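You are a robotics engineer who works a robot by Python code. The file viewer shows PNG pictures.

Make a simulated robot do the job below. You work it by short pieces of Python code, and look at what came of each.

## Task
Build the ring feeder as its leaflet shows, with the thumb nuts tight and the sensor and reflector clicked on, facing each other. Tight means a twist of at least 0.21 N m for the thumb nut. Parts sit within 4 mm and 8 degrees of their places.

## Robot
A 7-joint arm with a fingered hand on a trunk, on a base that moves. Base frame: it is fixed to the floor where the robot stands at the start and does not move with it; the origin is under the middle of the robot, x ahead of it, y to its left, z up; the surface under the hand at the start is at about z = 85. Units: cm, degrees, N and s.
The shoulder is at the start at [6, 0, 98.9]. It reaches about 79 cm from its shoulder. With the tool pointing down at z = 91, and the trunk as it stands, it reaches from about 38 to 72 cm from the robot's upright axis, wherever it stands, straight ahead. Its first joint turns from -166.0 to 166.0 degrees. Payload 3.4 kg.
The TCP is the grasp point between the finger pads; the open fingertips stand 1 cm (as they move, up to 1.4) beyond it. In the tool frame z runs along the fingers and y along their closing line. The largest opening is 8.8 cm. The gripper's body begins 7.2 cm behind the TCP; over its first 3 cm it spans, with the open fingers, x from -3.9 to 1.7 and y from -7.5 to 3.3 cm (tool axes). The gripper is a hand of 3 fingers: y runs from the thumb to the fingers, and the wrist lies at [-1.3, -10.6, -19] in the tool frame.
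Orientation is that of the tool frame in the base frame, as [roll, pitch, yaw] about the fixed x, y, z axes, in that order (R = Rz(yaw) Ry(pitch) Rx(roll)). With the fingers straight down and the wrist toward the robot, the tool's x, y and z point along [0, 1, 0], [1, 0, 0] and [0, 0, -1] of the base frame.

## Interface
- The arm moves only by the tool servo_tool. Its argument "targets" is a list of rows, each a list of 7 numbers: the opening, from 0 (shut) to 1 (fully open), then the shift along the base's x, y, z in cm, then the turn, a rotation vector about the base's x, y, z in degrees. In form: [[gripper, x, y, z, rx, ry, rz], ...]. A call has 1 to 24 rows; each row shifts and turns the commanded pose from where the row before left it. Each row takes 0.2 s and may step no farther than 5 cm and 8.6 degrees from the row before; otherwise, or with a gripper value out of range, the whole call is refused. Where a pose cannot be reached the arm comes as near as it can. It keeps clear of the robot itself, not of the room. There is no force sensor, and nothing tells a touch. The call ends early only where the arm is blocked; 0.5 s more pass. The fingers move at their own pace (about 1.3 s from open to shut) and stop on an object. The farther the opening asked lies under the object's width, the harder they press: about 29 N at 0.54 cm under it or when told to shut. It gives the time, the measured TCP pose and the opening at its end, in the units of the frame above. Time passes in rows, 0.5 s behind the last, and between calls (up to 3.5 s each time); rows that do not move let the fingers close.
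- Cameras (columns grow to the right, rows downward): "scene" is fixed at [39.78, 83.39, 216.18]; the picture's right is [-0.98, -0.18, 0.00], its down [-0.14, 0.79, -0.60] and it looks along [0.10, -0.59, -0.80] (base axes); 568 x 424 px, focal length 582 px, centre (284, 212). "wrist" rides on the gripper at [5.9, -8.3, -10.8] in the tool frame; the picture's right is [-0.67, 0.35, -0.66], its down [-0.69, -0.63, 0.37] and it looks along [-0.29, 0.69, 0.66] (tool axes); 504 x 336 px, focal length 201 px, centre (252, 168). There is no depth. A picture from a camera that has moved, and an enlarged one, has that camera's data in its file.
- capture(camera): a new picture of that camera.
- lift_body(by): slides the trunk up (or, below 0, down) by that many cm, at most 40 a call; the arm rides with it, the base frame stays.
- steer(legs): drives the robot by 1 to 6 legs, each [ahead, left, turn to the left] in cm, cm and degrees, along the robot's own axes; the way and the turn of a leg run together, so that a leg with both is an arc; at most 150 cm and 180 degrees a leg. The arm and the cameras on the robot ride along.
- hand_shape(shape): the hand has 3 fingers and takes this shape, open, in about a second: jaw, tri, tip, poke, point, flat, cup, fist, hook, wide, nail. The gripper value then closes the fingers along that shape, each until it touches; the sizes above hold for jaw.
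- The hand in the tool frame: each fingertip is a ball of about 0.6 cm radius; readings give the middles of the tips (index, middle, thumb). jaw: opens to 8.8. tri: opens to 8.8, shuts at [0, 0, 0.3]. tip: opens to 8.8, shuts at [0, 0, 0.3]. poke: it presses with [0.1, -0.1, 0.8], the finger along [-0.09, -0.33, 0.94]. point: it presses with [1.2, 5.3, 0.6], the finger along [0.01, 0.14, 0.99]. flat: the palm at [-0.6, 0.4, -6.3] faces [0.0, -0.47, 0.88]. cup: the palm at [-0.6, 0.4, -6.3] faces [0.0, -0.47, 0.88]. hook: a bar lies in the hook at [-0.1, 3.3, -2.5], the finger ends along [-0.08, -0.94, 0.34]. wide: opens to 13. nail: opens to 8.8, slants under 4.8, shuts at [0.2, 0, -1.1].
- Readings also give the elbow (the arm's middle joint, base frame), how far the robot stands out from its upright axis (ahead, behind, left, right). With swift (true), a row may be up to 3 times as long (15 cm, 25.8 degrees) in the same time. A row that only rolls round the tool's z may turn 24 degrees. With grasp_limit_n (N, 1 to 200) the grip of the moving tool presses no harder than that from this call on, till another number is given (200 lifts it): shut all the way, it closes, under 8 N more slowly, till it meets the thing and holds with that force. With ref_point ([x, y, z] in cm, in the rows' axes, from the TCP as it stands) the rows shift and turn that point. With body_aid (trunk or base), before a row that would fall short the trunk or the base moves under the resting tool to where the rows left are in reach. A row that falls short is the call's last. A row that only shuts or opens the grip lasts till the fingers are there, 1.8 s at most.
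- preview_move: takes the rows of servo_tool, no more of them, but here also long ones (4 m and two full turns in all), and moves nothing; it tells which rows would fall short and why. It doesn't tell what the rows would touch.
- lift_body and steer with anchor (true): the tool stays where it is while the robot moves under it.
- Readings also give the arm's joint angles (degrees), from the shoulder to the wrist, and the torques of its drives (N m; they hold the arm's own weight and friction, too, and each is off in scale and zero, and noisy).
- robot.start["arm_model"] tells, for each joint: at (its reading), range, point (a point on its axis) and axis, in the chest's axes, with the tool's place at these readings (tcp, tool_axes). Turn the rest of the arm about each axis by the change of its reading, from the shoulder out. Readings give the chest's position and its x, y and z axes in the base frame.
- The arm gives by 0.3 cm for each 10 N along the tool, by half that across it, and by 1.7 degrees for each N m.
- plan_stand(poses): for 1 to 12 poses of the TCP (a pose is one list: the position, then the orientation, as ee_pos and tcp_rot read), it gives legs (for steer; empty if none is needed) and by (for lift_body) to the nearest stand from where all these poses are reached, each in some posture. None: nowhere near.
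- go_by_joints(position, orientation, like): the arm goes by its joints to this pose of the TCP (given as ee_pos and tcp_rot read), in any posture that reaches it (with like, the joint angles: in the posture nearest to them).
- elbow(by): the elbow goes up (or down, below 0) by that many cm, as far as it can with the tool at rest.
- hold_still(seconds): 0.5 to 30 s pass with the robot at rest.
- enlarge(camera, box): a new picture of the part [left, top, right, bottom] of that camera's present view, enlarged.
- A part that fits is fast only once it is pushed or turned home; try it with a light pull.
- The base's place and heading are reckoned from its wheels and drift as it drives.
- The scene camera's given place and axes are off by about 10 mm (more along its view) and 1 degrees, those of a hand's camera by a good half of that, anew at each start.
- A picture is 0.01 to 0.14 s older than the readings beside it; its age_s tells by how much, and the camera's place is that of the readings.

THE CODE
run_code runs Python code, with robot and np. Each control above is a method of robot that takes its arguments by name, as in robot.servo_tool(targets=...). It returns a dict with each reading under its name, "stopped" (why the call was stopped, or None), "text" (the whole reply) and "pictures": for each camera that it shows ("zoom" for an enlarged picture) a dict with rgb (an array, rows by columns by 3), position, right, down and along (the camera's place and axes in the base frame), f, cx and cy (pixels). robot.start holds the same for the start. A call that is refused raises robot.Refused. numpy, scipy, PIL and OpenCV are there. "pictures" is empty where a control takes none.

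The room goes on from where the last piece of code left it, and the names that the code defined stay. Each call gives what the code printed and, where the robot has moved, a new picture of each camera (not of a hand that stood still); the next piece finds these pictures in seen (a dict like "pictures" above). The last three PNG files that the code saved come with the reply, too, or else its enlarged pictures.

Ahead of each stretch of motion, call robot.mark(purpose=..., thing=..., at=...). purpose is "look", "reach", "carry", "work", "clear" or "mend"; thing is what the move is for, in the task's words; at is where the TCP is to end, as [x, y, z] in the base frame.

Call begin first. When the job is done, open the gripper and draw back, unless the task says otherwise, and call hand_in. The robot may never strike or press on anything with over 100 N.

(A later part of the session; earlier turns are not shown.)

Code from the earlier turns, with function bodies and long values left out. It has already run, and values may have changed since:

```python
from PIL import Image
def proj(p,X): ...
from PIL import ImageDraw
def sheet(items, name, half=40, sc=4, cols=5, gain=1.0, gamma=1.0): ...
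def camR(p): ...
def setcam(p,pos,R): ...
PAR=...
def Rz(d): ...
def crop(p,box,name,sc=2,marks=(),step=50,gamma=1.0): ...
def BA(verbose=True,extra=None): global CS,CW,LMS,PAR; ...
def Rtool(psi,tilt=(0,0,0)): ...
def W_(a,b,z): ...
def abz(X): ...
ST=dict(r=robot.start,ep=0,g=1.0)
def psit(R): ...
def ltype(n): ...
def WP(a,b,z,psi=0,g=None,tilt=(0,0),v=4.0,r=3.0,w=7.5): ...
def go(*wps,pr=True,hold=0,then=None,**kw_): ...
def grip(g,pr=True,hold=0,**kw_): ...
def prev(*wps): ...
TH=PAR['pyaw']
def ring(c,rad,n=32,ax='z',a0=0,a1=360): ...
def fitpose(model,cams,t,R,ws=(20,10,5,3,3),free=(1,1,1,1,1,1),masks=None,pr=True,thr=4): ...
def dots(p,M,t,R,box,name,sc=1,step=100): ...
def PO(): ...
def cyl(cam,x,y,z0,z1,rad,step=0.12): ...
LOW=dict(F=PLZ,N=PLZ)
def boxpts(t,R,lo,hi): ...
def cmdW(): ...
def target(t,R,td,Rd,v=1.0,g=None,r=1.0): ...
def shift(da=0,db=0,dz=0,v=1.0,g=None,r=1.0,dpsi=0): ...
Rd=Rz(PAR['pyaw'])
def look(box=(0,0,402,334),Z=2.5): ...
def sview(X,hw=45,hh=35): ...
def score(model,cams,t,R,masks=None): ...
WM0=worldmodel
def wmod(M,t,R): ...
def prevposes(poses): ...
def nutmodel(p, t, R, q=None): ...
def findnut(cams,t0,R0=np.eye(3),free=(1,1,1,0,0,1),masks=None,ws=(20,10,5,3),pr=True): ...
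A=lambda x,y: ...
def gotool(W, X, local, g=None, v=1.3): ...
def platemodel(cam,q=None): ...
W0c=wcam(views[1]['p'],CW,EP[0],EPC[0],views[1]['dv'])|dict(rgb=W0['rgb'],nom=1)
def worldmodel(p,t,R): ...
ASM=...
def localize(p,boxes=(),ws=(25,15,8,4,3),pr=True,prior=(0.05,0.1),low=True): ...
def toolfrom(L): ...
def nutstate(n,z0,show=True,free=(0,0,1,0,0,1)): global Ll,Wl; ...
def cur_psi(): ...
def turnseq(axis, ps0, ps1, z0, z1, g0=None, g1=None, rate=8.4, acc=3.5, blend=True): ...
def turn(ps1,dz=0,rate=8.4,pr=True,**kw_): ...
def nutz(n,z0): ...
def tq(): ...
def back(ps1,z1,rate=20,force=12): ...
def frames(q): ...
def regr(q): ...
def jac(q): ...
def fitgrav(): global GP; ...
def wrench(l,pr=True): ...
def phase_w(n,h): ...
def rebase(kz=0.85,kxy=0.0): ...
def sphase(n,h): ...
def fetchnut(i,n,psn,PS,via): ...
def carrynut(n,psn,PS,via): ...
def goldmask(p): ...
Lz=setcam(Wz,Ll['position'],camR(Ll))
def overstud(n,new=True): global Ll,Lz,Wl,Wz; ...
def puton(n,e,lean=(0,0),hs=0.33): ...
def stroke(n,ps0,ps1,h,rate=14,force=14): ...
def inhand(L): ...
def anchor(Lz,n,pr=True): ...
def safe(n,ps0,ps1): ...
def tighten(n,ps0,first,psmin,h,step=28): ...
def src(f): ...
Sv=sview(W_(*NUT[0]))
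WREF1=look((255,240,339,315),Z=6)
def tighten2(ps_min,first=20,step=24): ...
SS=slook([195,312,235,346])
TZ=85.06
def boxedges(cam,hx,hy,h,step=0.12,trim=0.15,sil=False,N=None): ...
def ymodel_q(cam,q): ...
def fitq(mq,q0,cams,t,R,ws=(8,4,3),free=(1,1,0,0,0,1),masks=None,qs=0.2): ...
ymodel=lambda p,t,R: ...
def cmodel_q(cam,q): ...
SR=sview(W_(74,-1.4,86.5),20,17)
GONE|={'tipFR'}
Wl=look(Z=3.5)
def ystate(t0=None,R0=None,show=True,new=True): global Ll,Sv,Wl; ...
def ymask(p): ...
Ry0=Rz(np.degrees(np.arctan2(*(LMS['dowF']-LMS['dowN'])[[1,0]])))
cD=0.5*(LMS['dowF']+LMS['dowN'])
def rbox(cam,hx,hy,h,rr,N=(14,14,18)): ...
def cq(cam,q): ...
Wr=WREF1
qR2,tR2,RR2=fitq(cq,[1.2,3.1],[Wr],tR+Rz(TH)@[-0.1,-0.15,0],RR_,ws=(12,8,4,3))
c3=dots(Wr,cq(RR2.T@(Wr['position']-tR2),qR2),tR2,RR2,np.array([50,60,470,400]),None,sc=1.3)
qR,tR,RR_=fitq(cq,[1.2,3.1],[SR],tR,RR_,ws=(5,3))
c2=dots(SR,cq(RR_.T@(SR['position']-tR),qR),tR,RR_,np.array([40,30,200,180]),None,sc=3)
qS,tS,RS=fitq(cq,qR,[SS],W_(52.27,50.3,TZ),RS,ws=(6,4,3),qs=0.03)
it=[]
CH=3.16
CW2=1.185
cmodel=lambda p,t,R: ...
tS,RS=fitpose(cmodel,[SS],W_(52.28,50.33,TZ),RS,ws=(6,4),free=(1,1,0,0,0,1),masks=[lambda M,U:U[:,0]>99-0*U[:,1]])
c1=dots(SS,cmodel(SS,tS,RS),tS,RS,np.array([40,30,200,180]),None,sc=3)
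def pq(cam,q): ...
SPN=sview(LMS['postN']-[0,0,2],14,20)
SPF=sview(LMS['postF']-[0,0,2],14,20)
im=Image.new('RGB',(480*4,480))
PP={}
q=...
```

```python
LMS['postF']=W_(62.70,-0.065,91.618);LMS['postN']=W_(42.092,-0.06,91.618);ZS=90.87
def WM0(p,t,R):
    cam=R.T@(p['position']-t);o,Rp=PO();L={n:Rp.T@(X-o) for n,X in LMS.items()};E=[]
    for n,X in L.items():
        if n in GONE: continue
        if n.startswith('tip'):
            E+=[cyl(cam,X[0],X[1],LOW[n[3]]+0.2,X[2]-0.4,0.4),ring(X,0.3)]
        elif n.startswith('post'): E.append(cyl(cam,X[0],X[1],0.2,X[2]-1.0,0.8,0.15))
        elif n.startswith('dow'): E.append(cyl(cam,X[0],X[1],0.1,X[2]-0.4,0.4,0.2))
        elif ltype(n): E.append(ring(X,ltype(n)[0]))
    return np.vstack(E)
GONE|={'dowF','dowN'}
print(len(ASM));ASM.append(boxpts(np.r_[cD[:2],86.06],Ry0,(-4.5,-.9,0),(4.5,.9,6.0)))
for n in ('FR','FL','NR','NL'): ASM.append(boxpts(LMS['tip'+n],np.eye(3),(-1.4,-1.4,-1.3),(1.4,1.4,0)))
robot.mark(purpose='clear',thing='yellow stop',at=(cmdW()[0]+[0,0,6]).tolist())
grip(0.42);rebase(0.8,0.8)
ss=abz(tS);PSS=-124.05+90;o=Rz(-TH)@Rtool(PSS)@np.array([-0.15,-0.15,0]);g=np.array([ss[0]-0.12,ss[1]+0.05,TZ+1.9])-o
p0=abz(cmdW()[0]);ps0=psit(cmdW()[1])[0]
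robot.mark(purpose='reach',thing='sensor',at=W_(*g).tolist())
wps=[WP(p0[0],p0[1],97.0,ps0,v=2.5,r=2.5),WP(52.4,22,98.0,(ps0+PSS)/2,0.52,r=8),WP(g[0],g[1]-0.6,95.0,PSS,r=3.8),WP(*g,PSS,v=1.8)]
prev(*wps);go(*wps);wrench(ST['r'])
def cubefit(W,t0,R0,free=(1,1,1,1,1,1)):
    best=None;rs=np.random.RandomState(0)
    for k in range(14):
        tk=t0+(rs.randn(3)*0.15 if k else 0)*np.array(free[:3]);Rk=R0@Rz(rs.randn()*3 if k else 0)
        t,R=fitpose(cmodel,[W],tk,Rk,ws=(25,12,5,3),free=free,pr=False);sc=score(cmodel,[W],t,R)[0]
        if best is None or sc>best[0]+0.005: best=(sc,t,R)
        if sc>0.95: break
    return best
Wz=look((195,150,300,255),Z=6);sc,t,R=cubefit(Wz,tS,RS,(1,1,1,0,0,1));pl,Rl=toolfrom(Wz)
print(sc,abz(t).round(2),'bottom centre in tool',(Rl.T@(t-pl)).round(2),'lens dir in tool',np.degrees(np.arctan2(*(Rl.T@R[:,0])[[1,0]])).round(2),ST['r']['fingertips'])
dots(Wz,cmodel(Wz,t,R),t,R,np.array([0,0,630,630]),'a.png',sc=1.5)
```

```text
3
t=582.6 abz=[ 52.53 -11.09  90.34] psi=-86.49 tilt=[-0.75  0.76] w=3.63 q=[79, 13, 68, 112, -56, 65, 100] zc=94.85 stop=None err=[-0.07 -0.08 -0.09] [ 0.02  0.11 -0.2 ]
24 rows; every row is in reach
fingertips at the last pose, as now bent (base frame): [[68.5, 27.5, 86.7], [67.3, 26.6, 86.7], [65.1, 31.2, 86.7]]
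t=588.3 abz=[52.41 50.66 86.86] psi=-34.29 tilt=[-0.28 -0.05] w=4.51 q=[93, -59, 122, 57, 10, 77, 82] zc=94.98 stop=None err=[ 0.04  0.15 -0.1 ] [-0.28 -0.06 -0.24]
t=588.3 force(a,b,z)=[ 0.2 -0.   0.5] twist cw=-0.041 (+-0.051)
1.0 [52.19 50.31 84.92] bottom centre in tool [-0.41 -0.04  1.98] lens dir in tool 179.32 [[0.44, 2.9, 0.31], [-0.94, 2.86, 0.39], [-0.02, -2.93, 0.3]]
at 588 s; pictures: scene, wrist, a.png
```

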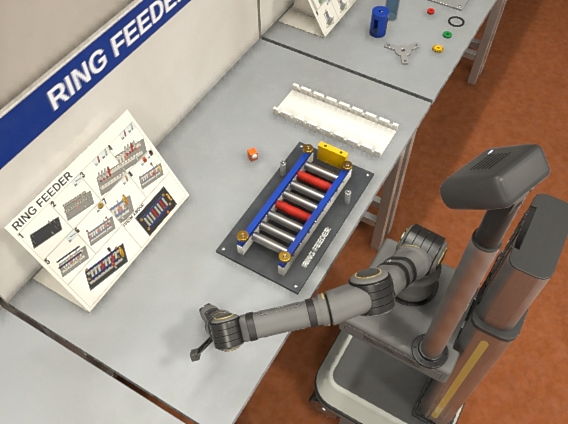

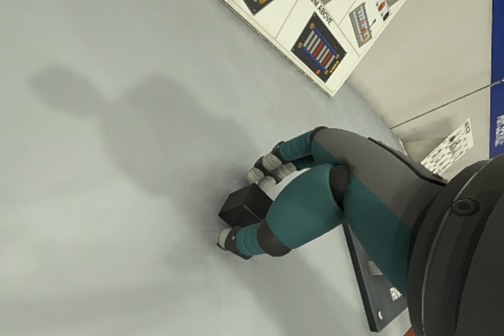

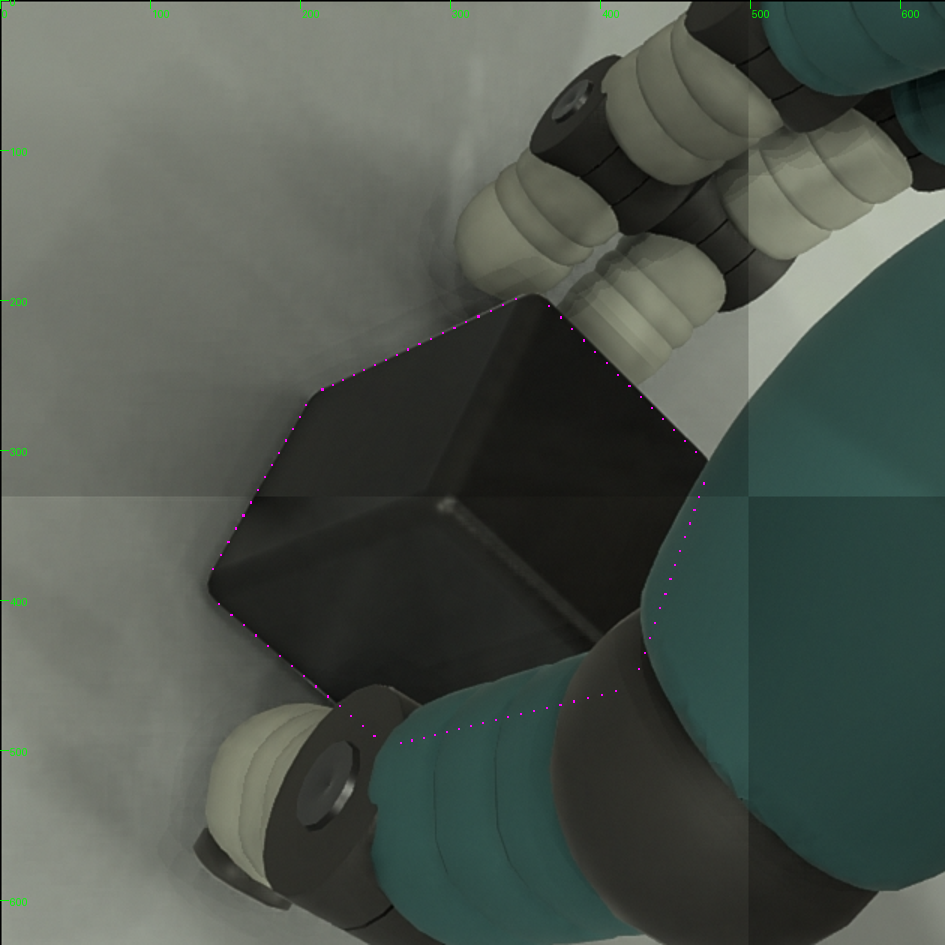

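```python
go(shift(-0.085,-0.125,0,v=0.5),then=0.0,hold=1,grasp_limit_n=16);print(ST['r']['fingertips']);wrench(ST['r'])
Wz=look((195,150,300,255),Z=6);sc,t,R=cubefit(Wz,t,R);pl,Rl=toolfrom(Wz)
def intool(pl,Rl,t,R): print('bottom centre in tool',(Rl.T@(t-pl)).round(2),'face dir in tool',np.degrees(np.arctan2(*(Rl.T@R[:,0])[[1,0]])).round(2),'up in tool',np.degrees((Rl.T@R[:,2])[:2]).round(1))
print(sc,abz(t).round(2));intool(pl,Rl,t,R)
dots(Wz,cmodel(Wz,t,R),t,R,np.array([0,0,630,630]),'a.png',sc=1.5)
```

```text
t=590.3 abz=[52.36 50.31 86.97] psi=-34.29 tilt=[-0.28 -0.05] w=1.91 q=[92, -58, 122, 58, 10, 76, 82] zc=94.98 stop=None err=[ 0.09 -0.07  0.01] [-0.28 -0.06 -0.24]
[[0.65, 1.54, 0.22], [-0.85, 1.55, 0.34], [-0.01, -1.58, 0.17]]
t=590.3 force(a,b,z)=[-0.2  0.1  0.6] twist cw=0.006 (+-0.051)
1.0 [52.24 50.24 84.94]
bottom centre in tool [-0.14 -0.01  2.02] face dir in tool 178.8 up in tool [-1.2  0.7]
at 590 s; pictures: scene, wrist, a.png
```

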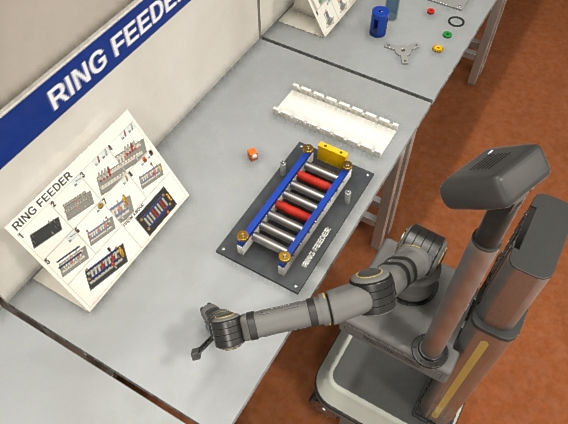

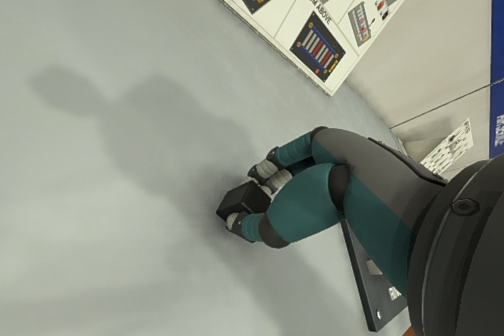

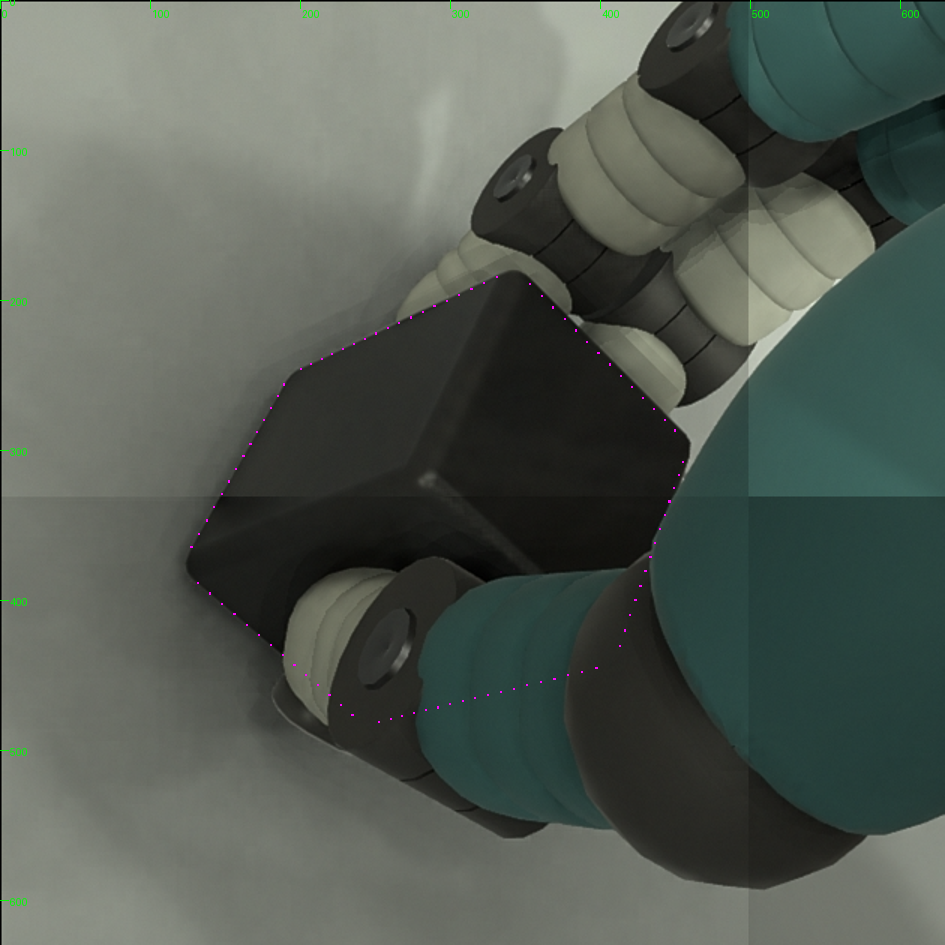

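```python
CT=Rl.T@(t-pl);CR=Rl.T@R
rebase(0.8,0.8)
PS=-91.0;pf=abz(LMS['postF']);o=Rz(-TH)@Rtool(PS)@np.array([-0.12,-0.05,1.97]);g=np.array([pf[0]-0.12,pf[1],92.2])-o
p0=abz(cmdW()[0])
robot.mark(purpose='carry',thing='sensor',at=W_(g[0],g[1],92.85).tolist())
wps=[WP(p0[0],p0[1]-0.3,95.0,PSS,v=2.5,r=4.0),WP(57.5,27,98.5,(PSS+PS)/2,r=8),WP(g[0]-0.05,g[1]+0.3,97.8,PS,r=2.5),WP(*g,PS,v=1.6)]
prev(*wps);go(*wps);wrench(ST['r']);print(ST['r']['fingertips'])
def cstate(n,show=True,new=True,gam=0.6):
    global Wl,Wz,Ll,Lz,Sv
    if new: Wl=look(Z=4);Wz=look((180,150,300,270),Z=6)
    pl,Rl=toolfrom(Wl);t0=pl+Rl@CT;R0=Rl@CR
    Ll=localize(Wl,[boxpts(t0,R0,(-1.2,-1.2,0),(1.7,1.2,3.2))],prior=(0.08,0.12));Lz=setcam(Wz,Ll['position'],camR(Ll));pl,Rl=toolfrom(Lz);t0=pl+Rl@CT;R0=Rl@CR
    sc,t,R=cubefit(Lz,t0,R0);print('score',round(sc,2));intool(pl,Rl,t,R)
    P=np.r_[LMS[n][:2],ZS];print(' bottom - shoulder',(Rz(-TH)@(t-P)).round(3),'lean',np.degrees((Rz(-TH)@R[:,2])[:2]).round(1),'face',np.degrees(np.arctan2(*(Rz(-TH)@R[:,0])[[1,0]])).round(1))
    print(' by in-hand pose',(Rz(-TH)@(t0-P)).round(3))
    Sv=sview(t+[0,0,0.5],25,25)
    if show:
        X=np.vstack([cmodel(Lz,t,R)[:,:3]@R.T+t,cyl(Lz['position'],*P[:2],86.2,90.8,0.8)[:,:3]])
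        c1=crop(Lz,(0,0,720,720),None,sc=1.25,step=100,gamma=gam);d=ImageDraw.Draw(c1)
        for x,y in proj(Lz,X)*1.25: d.rectangle([x-0.6,y-0.6,x+0.6,y+0.6],fill=(255,0,255))
        X=np.vstack([cmodel(Sv,t,R)[:,:3]@R.T+t,cyl(Sv['position'],*P[:2],86.2,90.8,0.8)[:,:3]])
        c2=crop(Sv,(50,50,250,275),None,sc=4,step=100,gamma=gam);d=ImageDraw.Draw(c2)
        for x,y in (proj(Sv,X)-50)*4: d.rectangle([x-0.6,y-0.6,x+0.6,y+0.6],fill=(255,0,255))
        im=Image.new('RGB',(1700,900));im.paste(c1,(0,0));im.paste(c2,(900,0));im.save('a.png')
    return t,R
t,R=cstate('postF')
```

```text
19 rows; every row is in reach
fingertips at the last pose, as now bent (base frame): [[59.0, -23.5, 93.9], [57.6, -22.9, 93.9], [59.5, -20.3, 94.0]]
t=594.6 abz=[ 6.278e+01 -5.000e-02  9.441e+01] psi=-90.99 tilt=[-0.1  0. ] w=1.82 q=[132, -44, 105, 81, 7, 73, 73] zc=94.99 stop=None err=[0.08 0.07 0.24] [-0.1   0.    0.01]
t=594.6 force(a,b,z)=[-1.   0.1 -4.2] twist cw=0.032 (+-0.051)
[[0.65, 1.54, 0.22], [-0.85, 1.55, 0.34], [0.07, -1.59, 0.2]]
loc shift [ 0.09  -0.094 -0.006] [-0.05 -0.04  0.1 ] [104/139 med 0.37]
score 1.0
bottom centre in tool [ 0.22 -0.11  2.88] face dir in tool -179.73 up in tool [-9.7  0.8]
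 bottom - shoulder [0.415 0.054 0.701] lean [-9.8 -0.5] face 178.9
 by in-hand pose [ 0.049 -0.035  1.557]
at 595 s; pictures: scene, wrist, a.png
```

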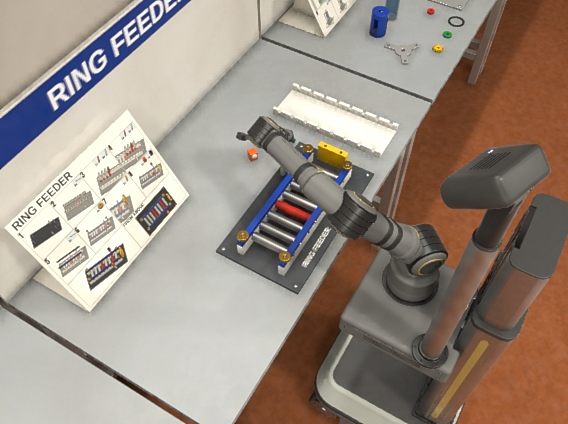

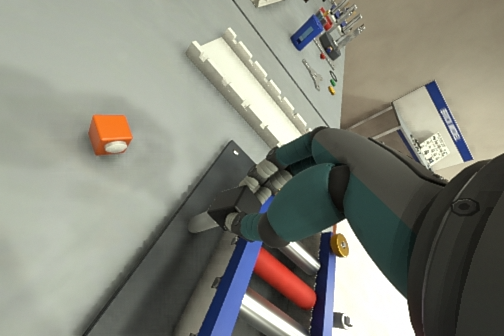

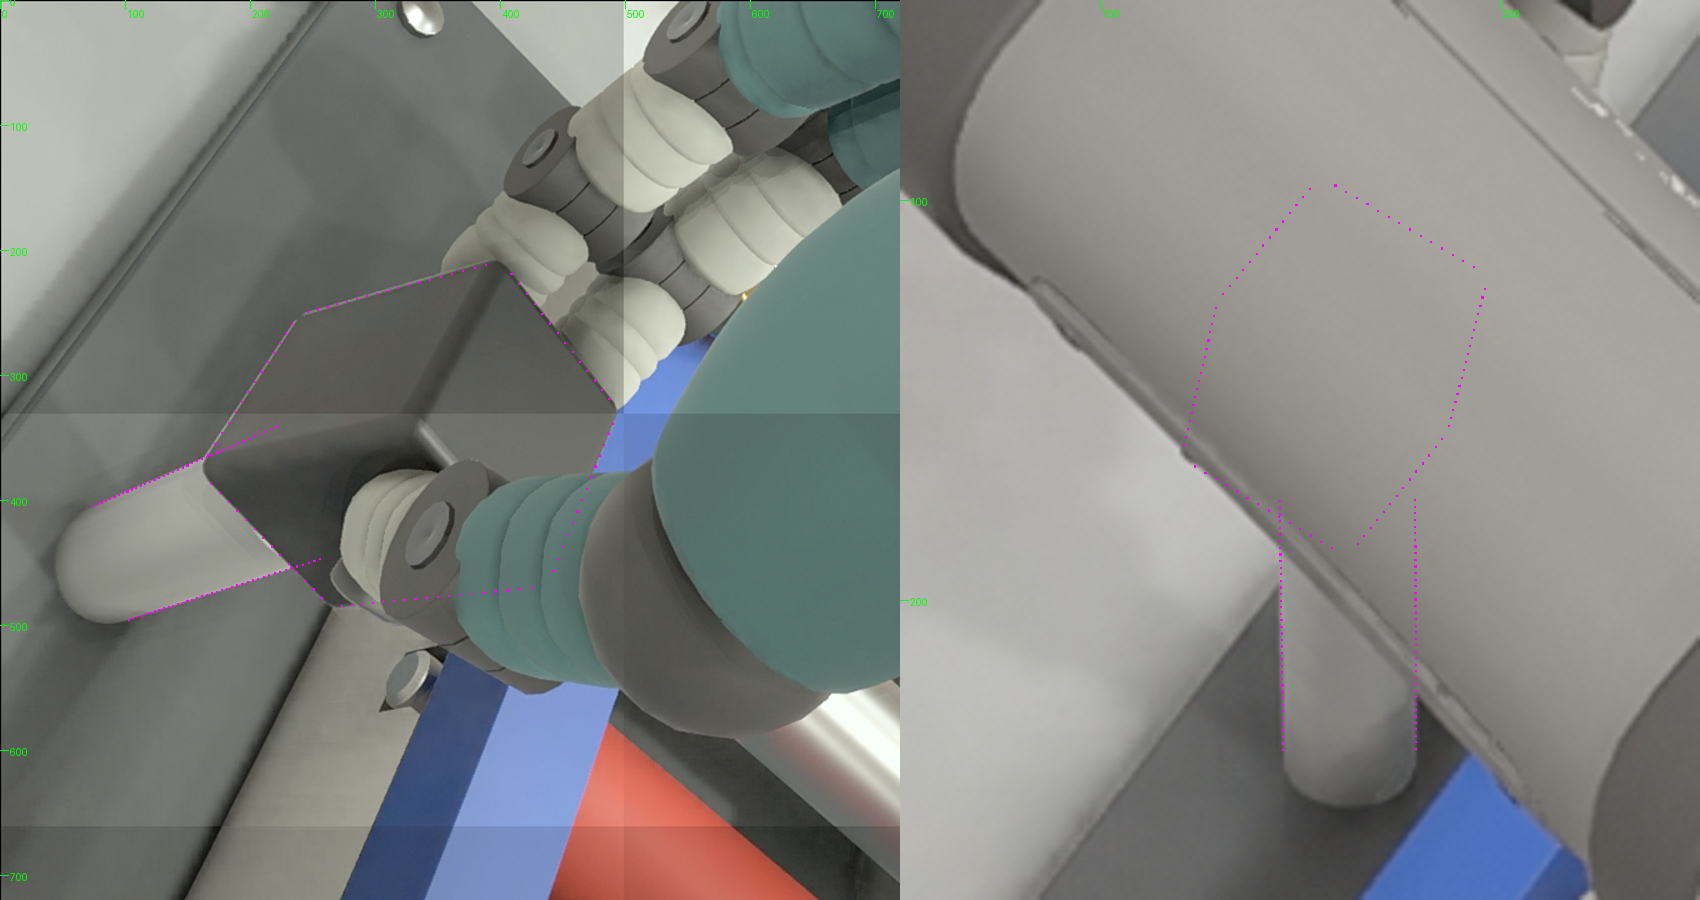

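```python
PF=np.r_[LMS['postF'][:2],ZS];RSd=Rd@Rz(180)
CT=toolfrom(Lz)[1].T@(t-toolfrom(Lz)[0]);CR=toolfrom(Lz)[1].T@R
robot.mark(purpose='mend',thing='sensor',at=(cmdW()[0]+[0,0,-0.2]).tolist())
tt=t+Rz(TH)@[0.02,0.03,0.04]
go(shift(0,0,0.24,v=0.4,r=0.08),target(tt,R,PF+[0,0,1.02],RSd,v=0.5,r=0.08),target(tt,R,PF+[0,0,0.62],RSd,v=0.3),grasp_limit_n=12);wrench(ST['r']);print(ST['r']['fingertips'])
t,R=cstate('postF')
```

```text
t=596.7 abz=[62.76 -0.16 94.22] psi=-90.02 tilt=[-0.79  9.6 ] w=1.95 q=[140, -49, 110, 71, 7, 82, 67] zc=94.98 stop=None err=[0.05 0.02 0.13] [-0.07 -0.21 -0.08]
t=596.7 force(a,b,z)=[-0.1  0.7  0.8] twist cw=0.041 (+-0.052)
[[0.48, 1.53, 0.26], [-0.85, 1.55, 0.34], [0.07, -1.59, 0.2]]
loc shift [ 0.166 -0.01  -0.017] [-0.02 -0.12  0.1 ] [105/131 med 0.30]
score 0.98
bottom centre in tool [ 0.18 -0.15  2.83] face dir in tool -177.47 up in tool [-7.7  1.4]
 bottom - shoulder [-0.048  0.044  0.462] lean [ 1.8 -0.6] face 177.6
 by in-hand pose [-0.015  0.002  0.411]
at 597 s; pictures: scene, wrist, a.png
```

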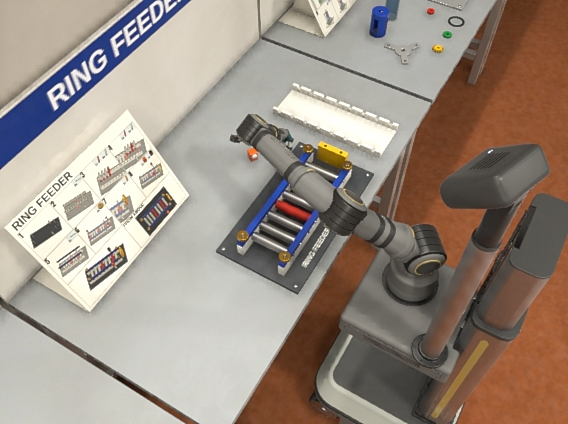

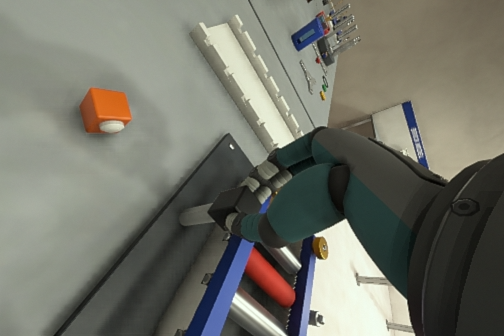

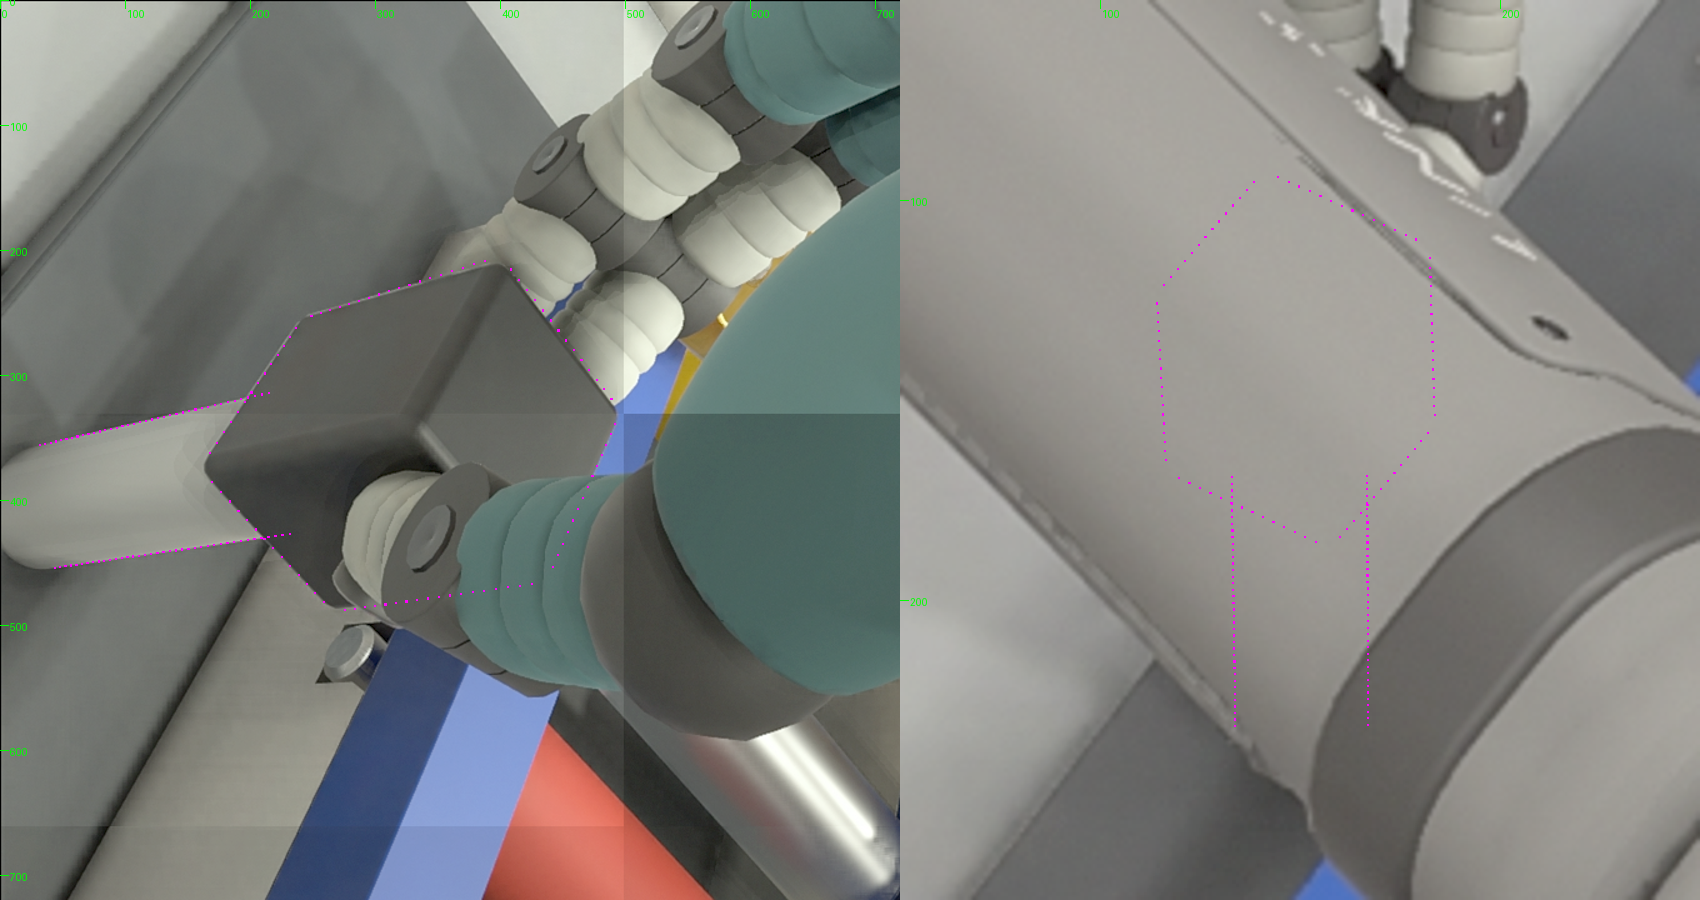

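```python
robot.mark(purpose='work',thing='sensor',at=(cmdW()[0]+[0,0,-0.8]).tolist())
go(shift(0,0,-0.75,v=0.25));wrench(ST['r']);print(ST['r']['fingertips'])
t,R=cstate('postF')
```

```text
t=597.8 abz=[ 6.279e+01 -2.000e-02  9.365e+01] psi=-90.02 tilt=[-0.89  9.5 ] w=1.95 q=[140, -48, 111, 72, 6, 81, 68] zc=95.03 stop=None err=[0.07 0.16 0.31] [-0.17 -0.31 -0.06]
t=597.8 force(a,b,z)=[-0.6  2.  -5.1] twist cw=0.044 (+-0.052)
[[0.48, 1.53, 0.26], [-0.85, 1.55, 0.34], [-0.04, -1.6, 0.16]]
loc shift [ 0.156 -0.09   0.007] [-0.08 -0.08  0.08] [97/125 med 0.34]
score 1.0
bottom centre in tool [ 0.19 -0.13  2.76] face dir in tool -177.89 up in tool [-8.5  1.5]
 bottom - shoulder [-0.035  0.006 -0.013] lean [ 0.9 -0.5] face 178.1
 by in-hand pose [-0.021 -0.025 -0.131]
at 598 s; pictures: scene, wrist, a.png
```

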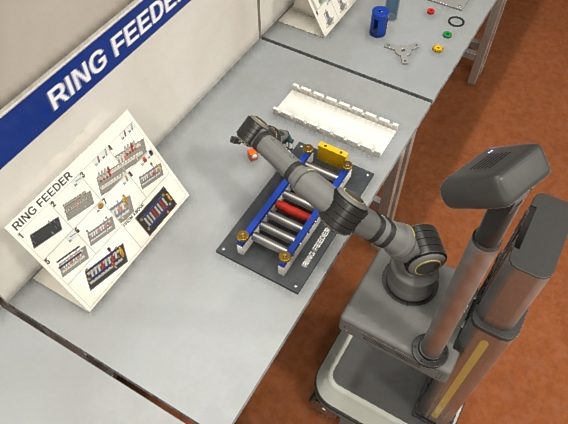

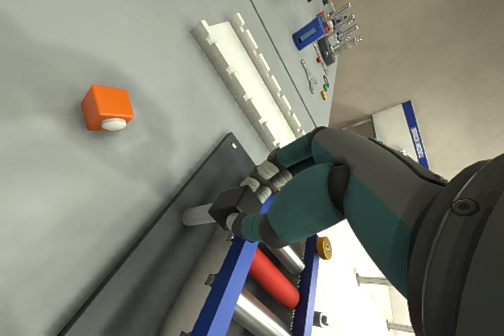

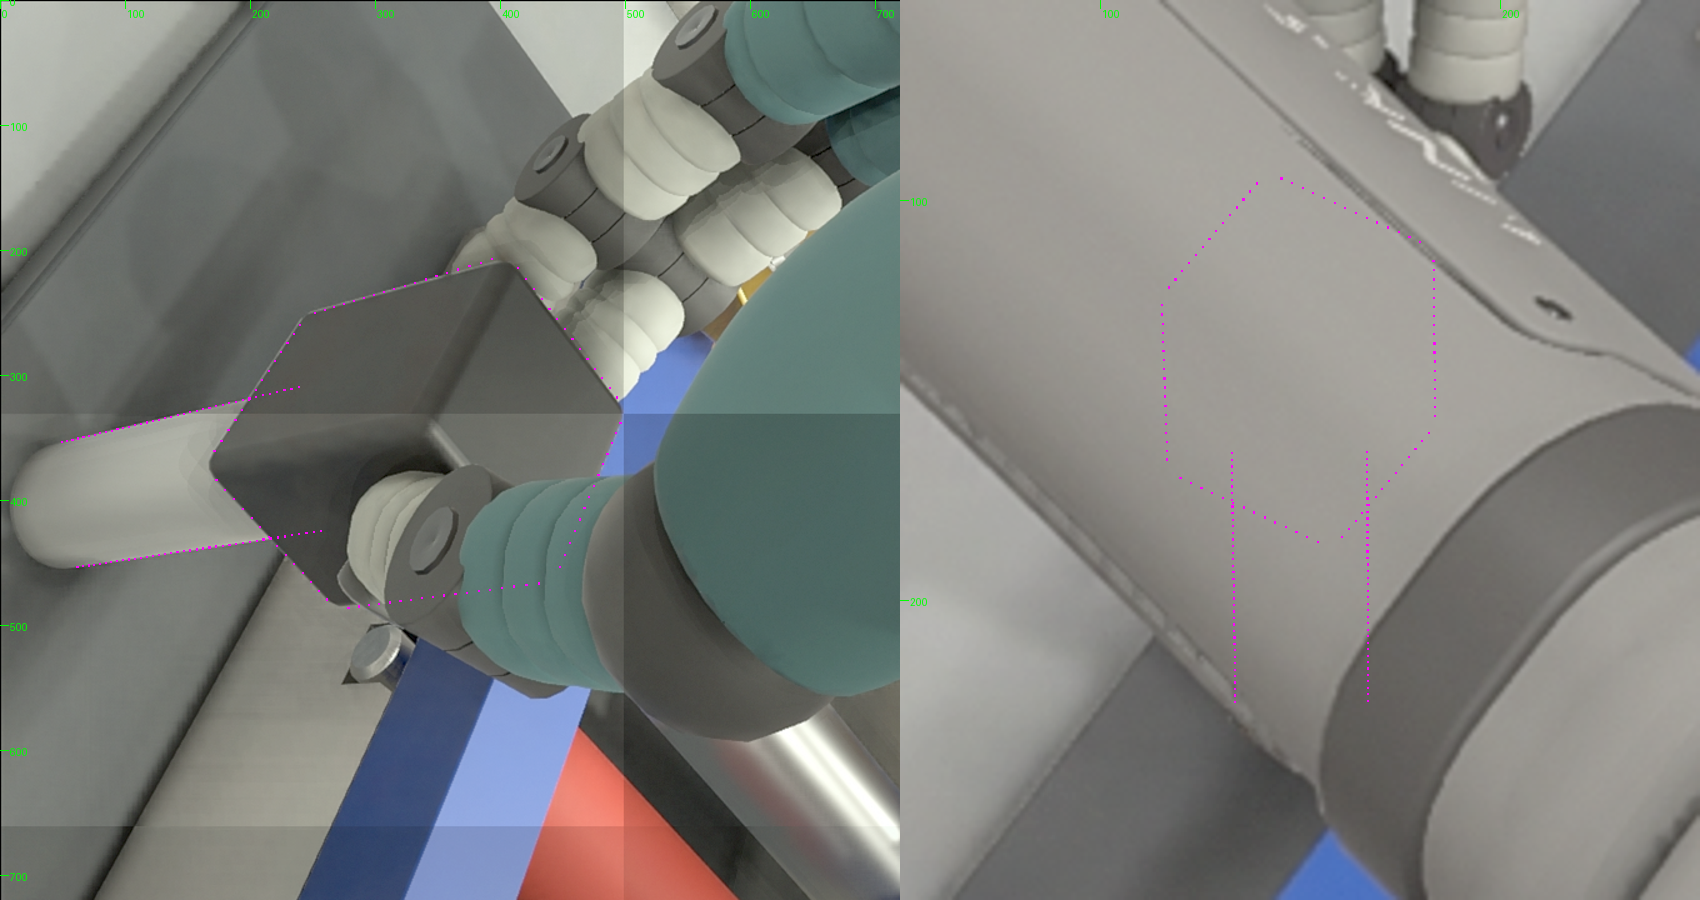

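```python
go(shift(0,-0.02,-0.65,v=0.3));wrench(ST['r']);print(ST['r']['fingertips'])
t,R=cstate('postF')
```

```text
t=598.5 abz=[ 6.270e+01 -5.000e-02  9.336e+01] psi=-89.90 tilt=[-1.11  9.2 ] w=2.05 q=[140, -48, 111, 72, 6, 81, 68] zc=95.04 stop=None err=[-0.01  0.14  0.67] [-0.36 -0.61  0.07]
t=598.5 force(a,b,z)=[ -0.7   1.2 -16.1] twist cw=0.053 (+-0.052)
[[0.48, 1.53, 0.26], [-0.85, 1.55, 0.34], [-0.04, -1.6, 0.16]]
loc shift [ 0.138 -0.034  0.056] [-0.08 -0.06  0.09] [96/124 med 0.29]
score 1.0
bottom centre in tool [ 0.15 -0.15  2.63] face dir in tool -177.89 up in tool [-8.4  1.6]
 bottom - shoulder [-0.044 -0.003 -0.033] lean [ 0.7 -0.5] face 178.1
 by in-hand pose [-0.015 -0.048 -0.29 ]
at 599 s; pictures: scene, wrist, a.png
```

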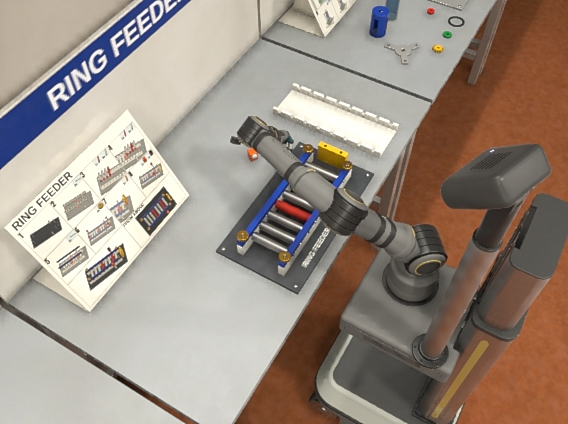

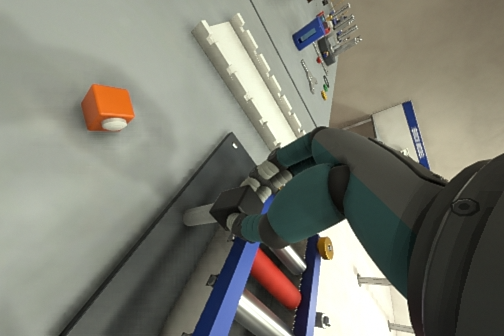

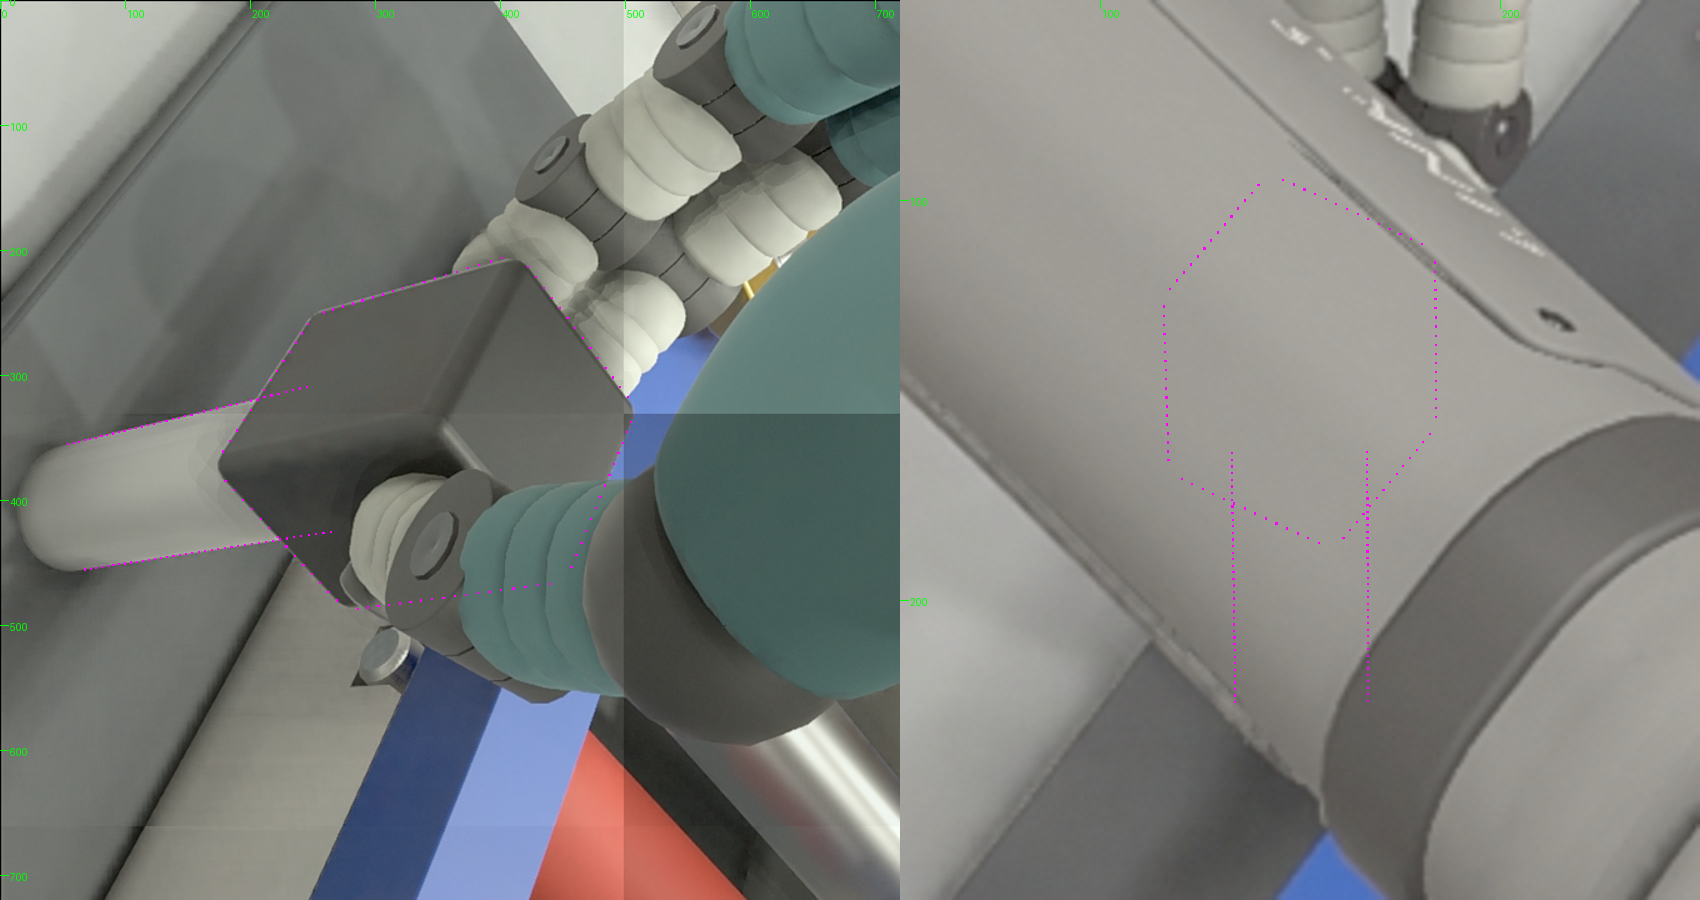

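```python
robot.mark(purpose='work',thing='sensor',at=(cmdW()[0]+[0,0,1.15]).tolist())
go(shift(0,0,1.15,v=0.35));wrench(ST['r']);print(ST['r']['fingertips'])
t,R=cstate('postF')
```

```text
t=599.6 abz=[62.63 -0.13 93.66] psi=-90.02 tilt=[-0.79  9.7 ] w=1.99 q=[140, -48, 111, 72, 6, 82, 68] zc=94.94 stop=None err=[-0.08  0.06 -0.18] [-0.08 -0.11 -0.08]
t=599.6 force(a,b,z)=[-0.5  2.6  4.7] twist cw=-0.016 (+-0.052)
[[0.48, 1.53, 0.26], [-0.85, 1.55, 0.34], [-0.04, -1.6, 0.16]]
loc shift [ 0.161 -0.036 -0.047] [-0.01 -0.12  0.07] [96/125 med 0.31]
score 1.0
bottom centre in tool [ 0.2  -0.12  2.78] face dir in tool -177.91 up in tool [-8.7  1.4]
 bottom - shoulder [-0.031  0.003  0.   ] lean [ 0.9 -0.5] face 178.1
 by in-hand pose [-0.022 -0.008 -0.1  ]
at 600 s; pictures: scene, wrist, a.png
```

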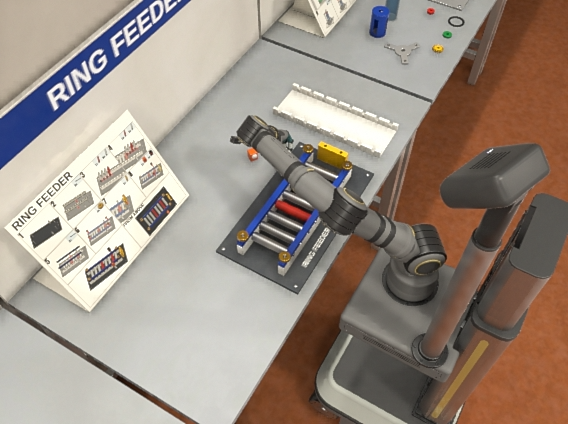

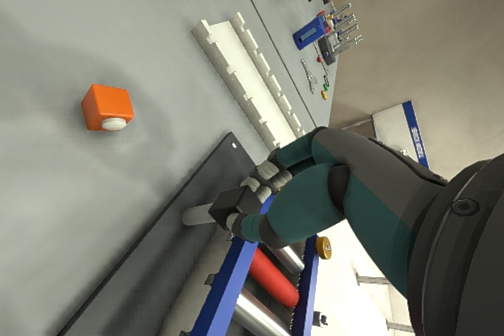

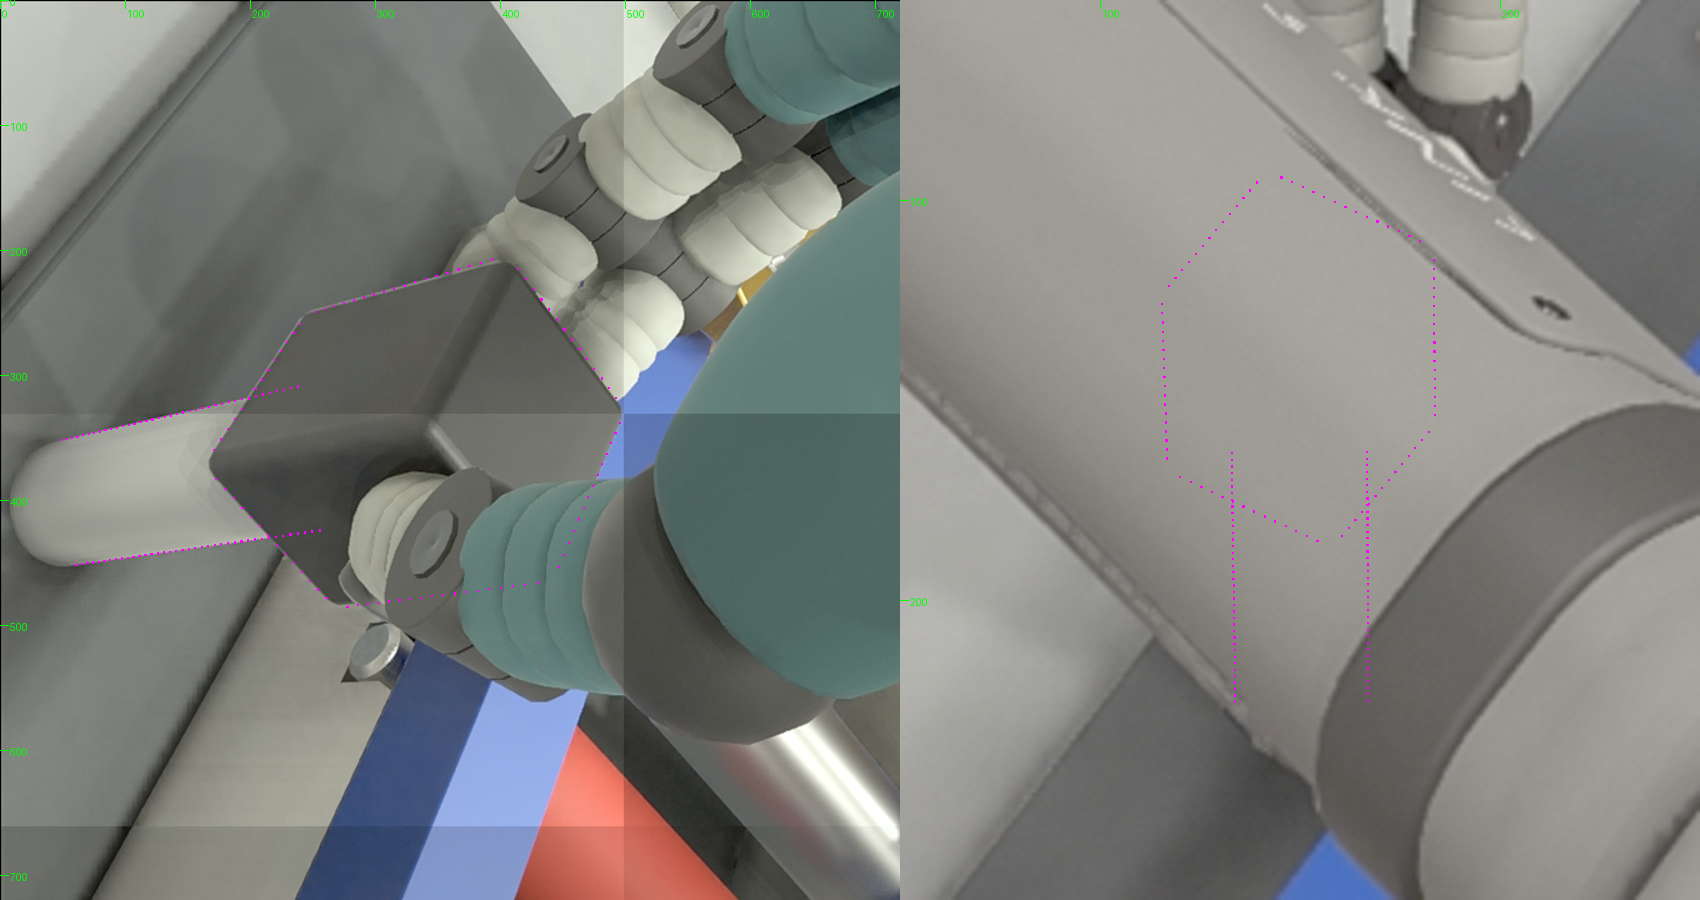

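```python
Wr2=look((75,70,150,145),Z=6);Lr2=setcam(Wr2,Ll['position'],camR(Ll))
sc,t2,R2=cubefit(Lr2,tR,RR_,(1,1,0,0,0,1));print(sc,abz(t2).round(3),np.degrees(np.arctan2(*(Rz(-TH)@R2[:,0])[[1,0]])),abz(tR).round(3))
dots(Lr2,cmodel(Lr2,t2,R2),t2,R2,np.array([0,0,450,450]),'a.png',sc=1.5)
for p1,p2 in ((57.5,-90),(-122.5,90)):
    P=[(62.7,0,98,-90)]+[(62.7+11.3*f,-1.5*f,98-2*f,-90+(p1+90)*f) for f in (0.25,0.5,0.75,1)]+[(74,-1.5,86.8,p1),(74,-1.5,98.5,p1)]+[(74-31.9*f,-1.5+1.5*f,99.5,p1+(p2-p1)*f) for f in (0.2,0.4,0.6,0.8,1)]+[(42.1,0,92,p2)]
    print(p1,p2,prevposes(P))
```

```text
0.9456521739130435 [73.982 -1.49  85.06 ] 147.30630346393707 [73.976 -1.485 85.06 ]
57.5 -90 would fall short: row 5, 6, 7, 8 (row 5: joint 1 at its end (1 is at the shoulder); short by 2.4 cm and 29.0 degrees; another posture of the arm reaches the last pose; with body_aid the robot looks for a place from which the rows are in reach)
-122.5 90 would fall short: row 4, 5, 6, 7, 8 (row 4: joint 1 at its end (1 is at the shoulder); short by 2.8 cm and 8.0 degrees; another posture of the arm reaches the last pose; with body_aid the robot looks for a place from which the rows are in reach)
at 600 s; pictures: scene, wrist, a.png
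```

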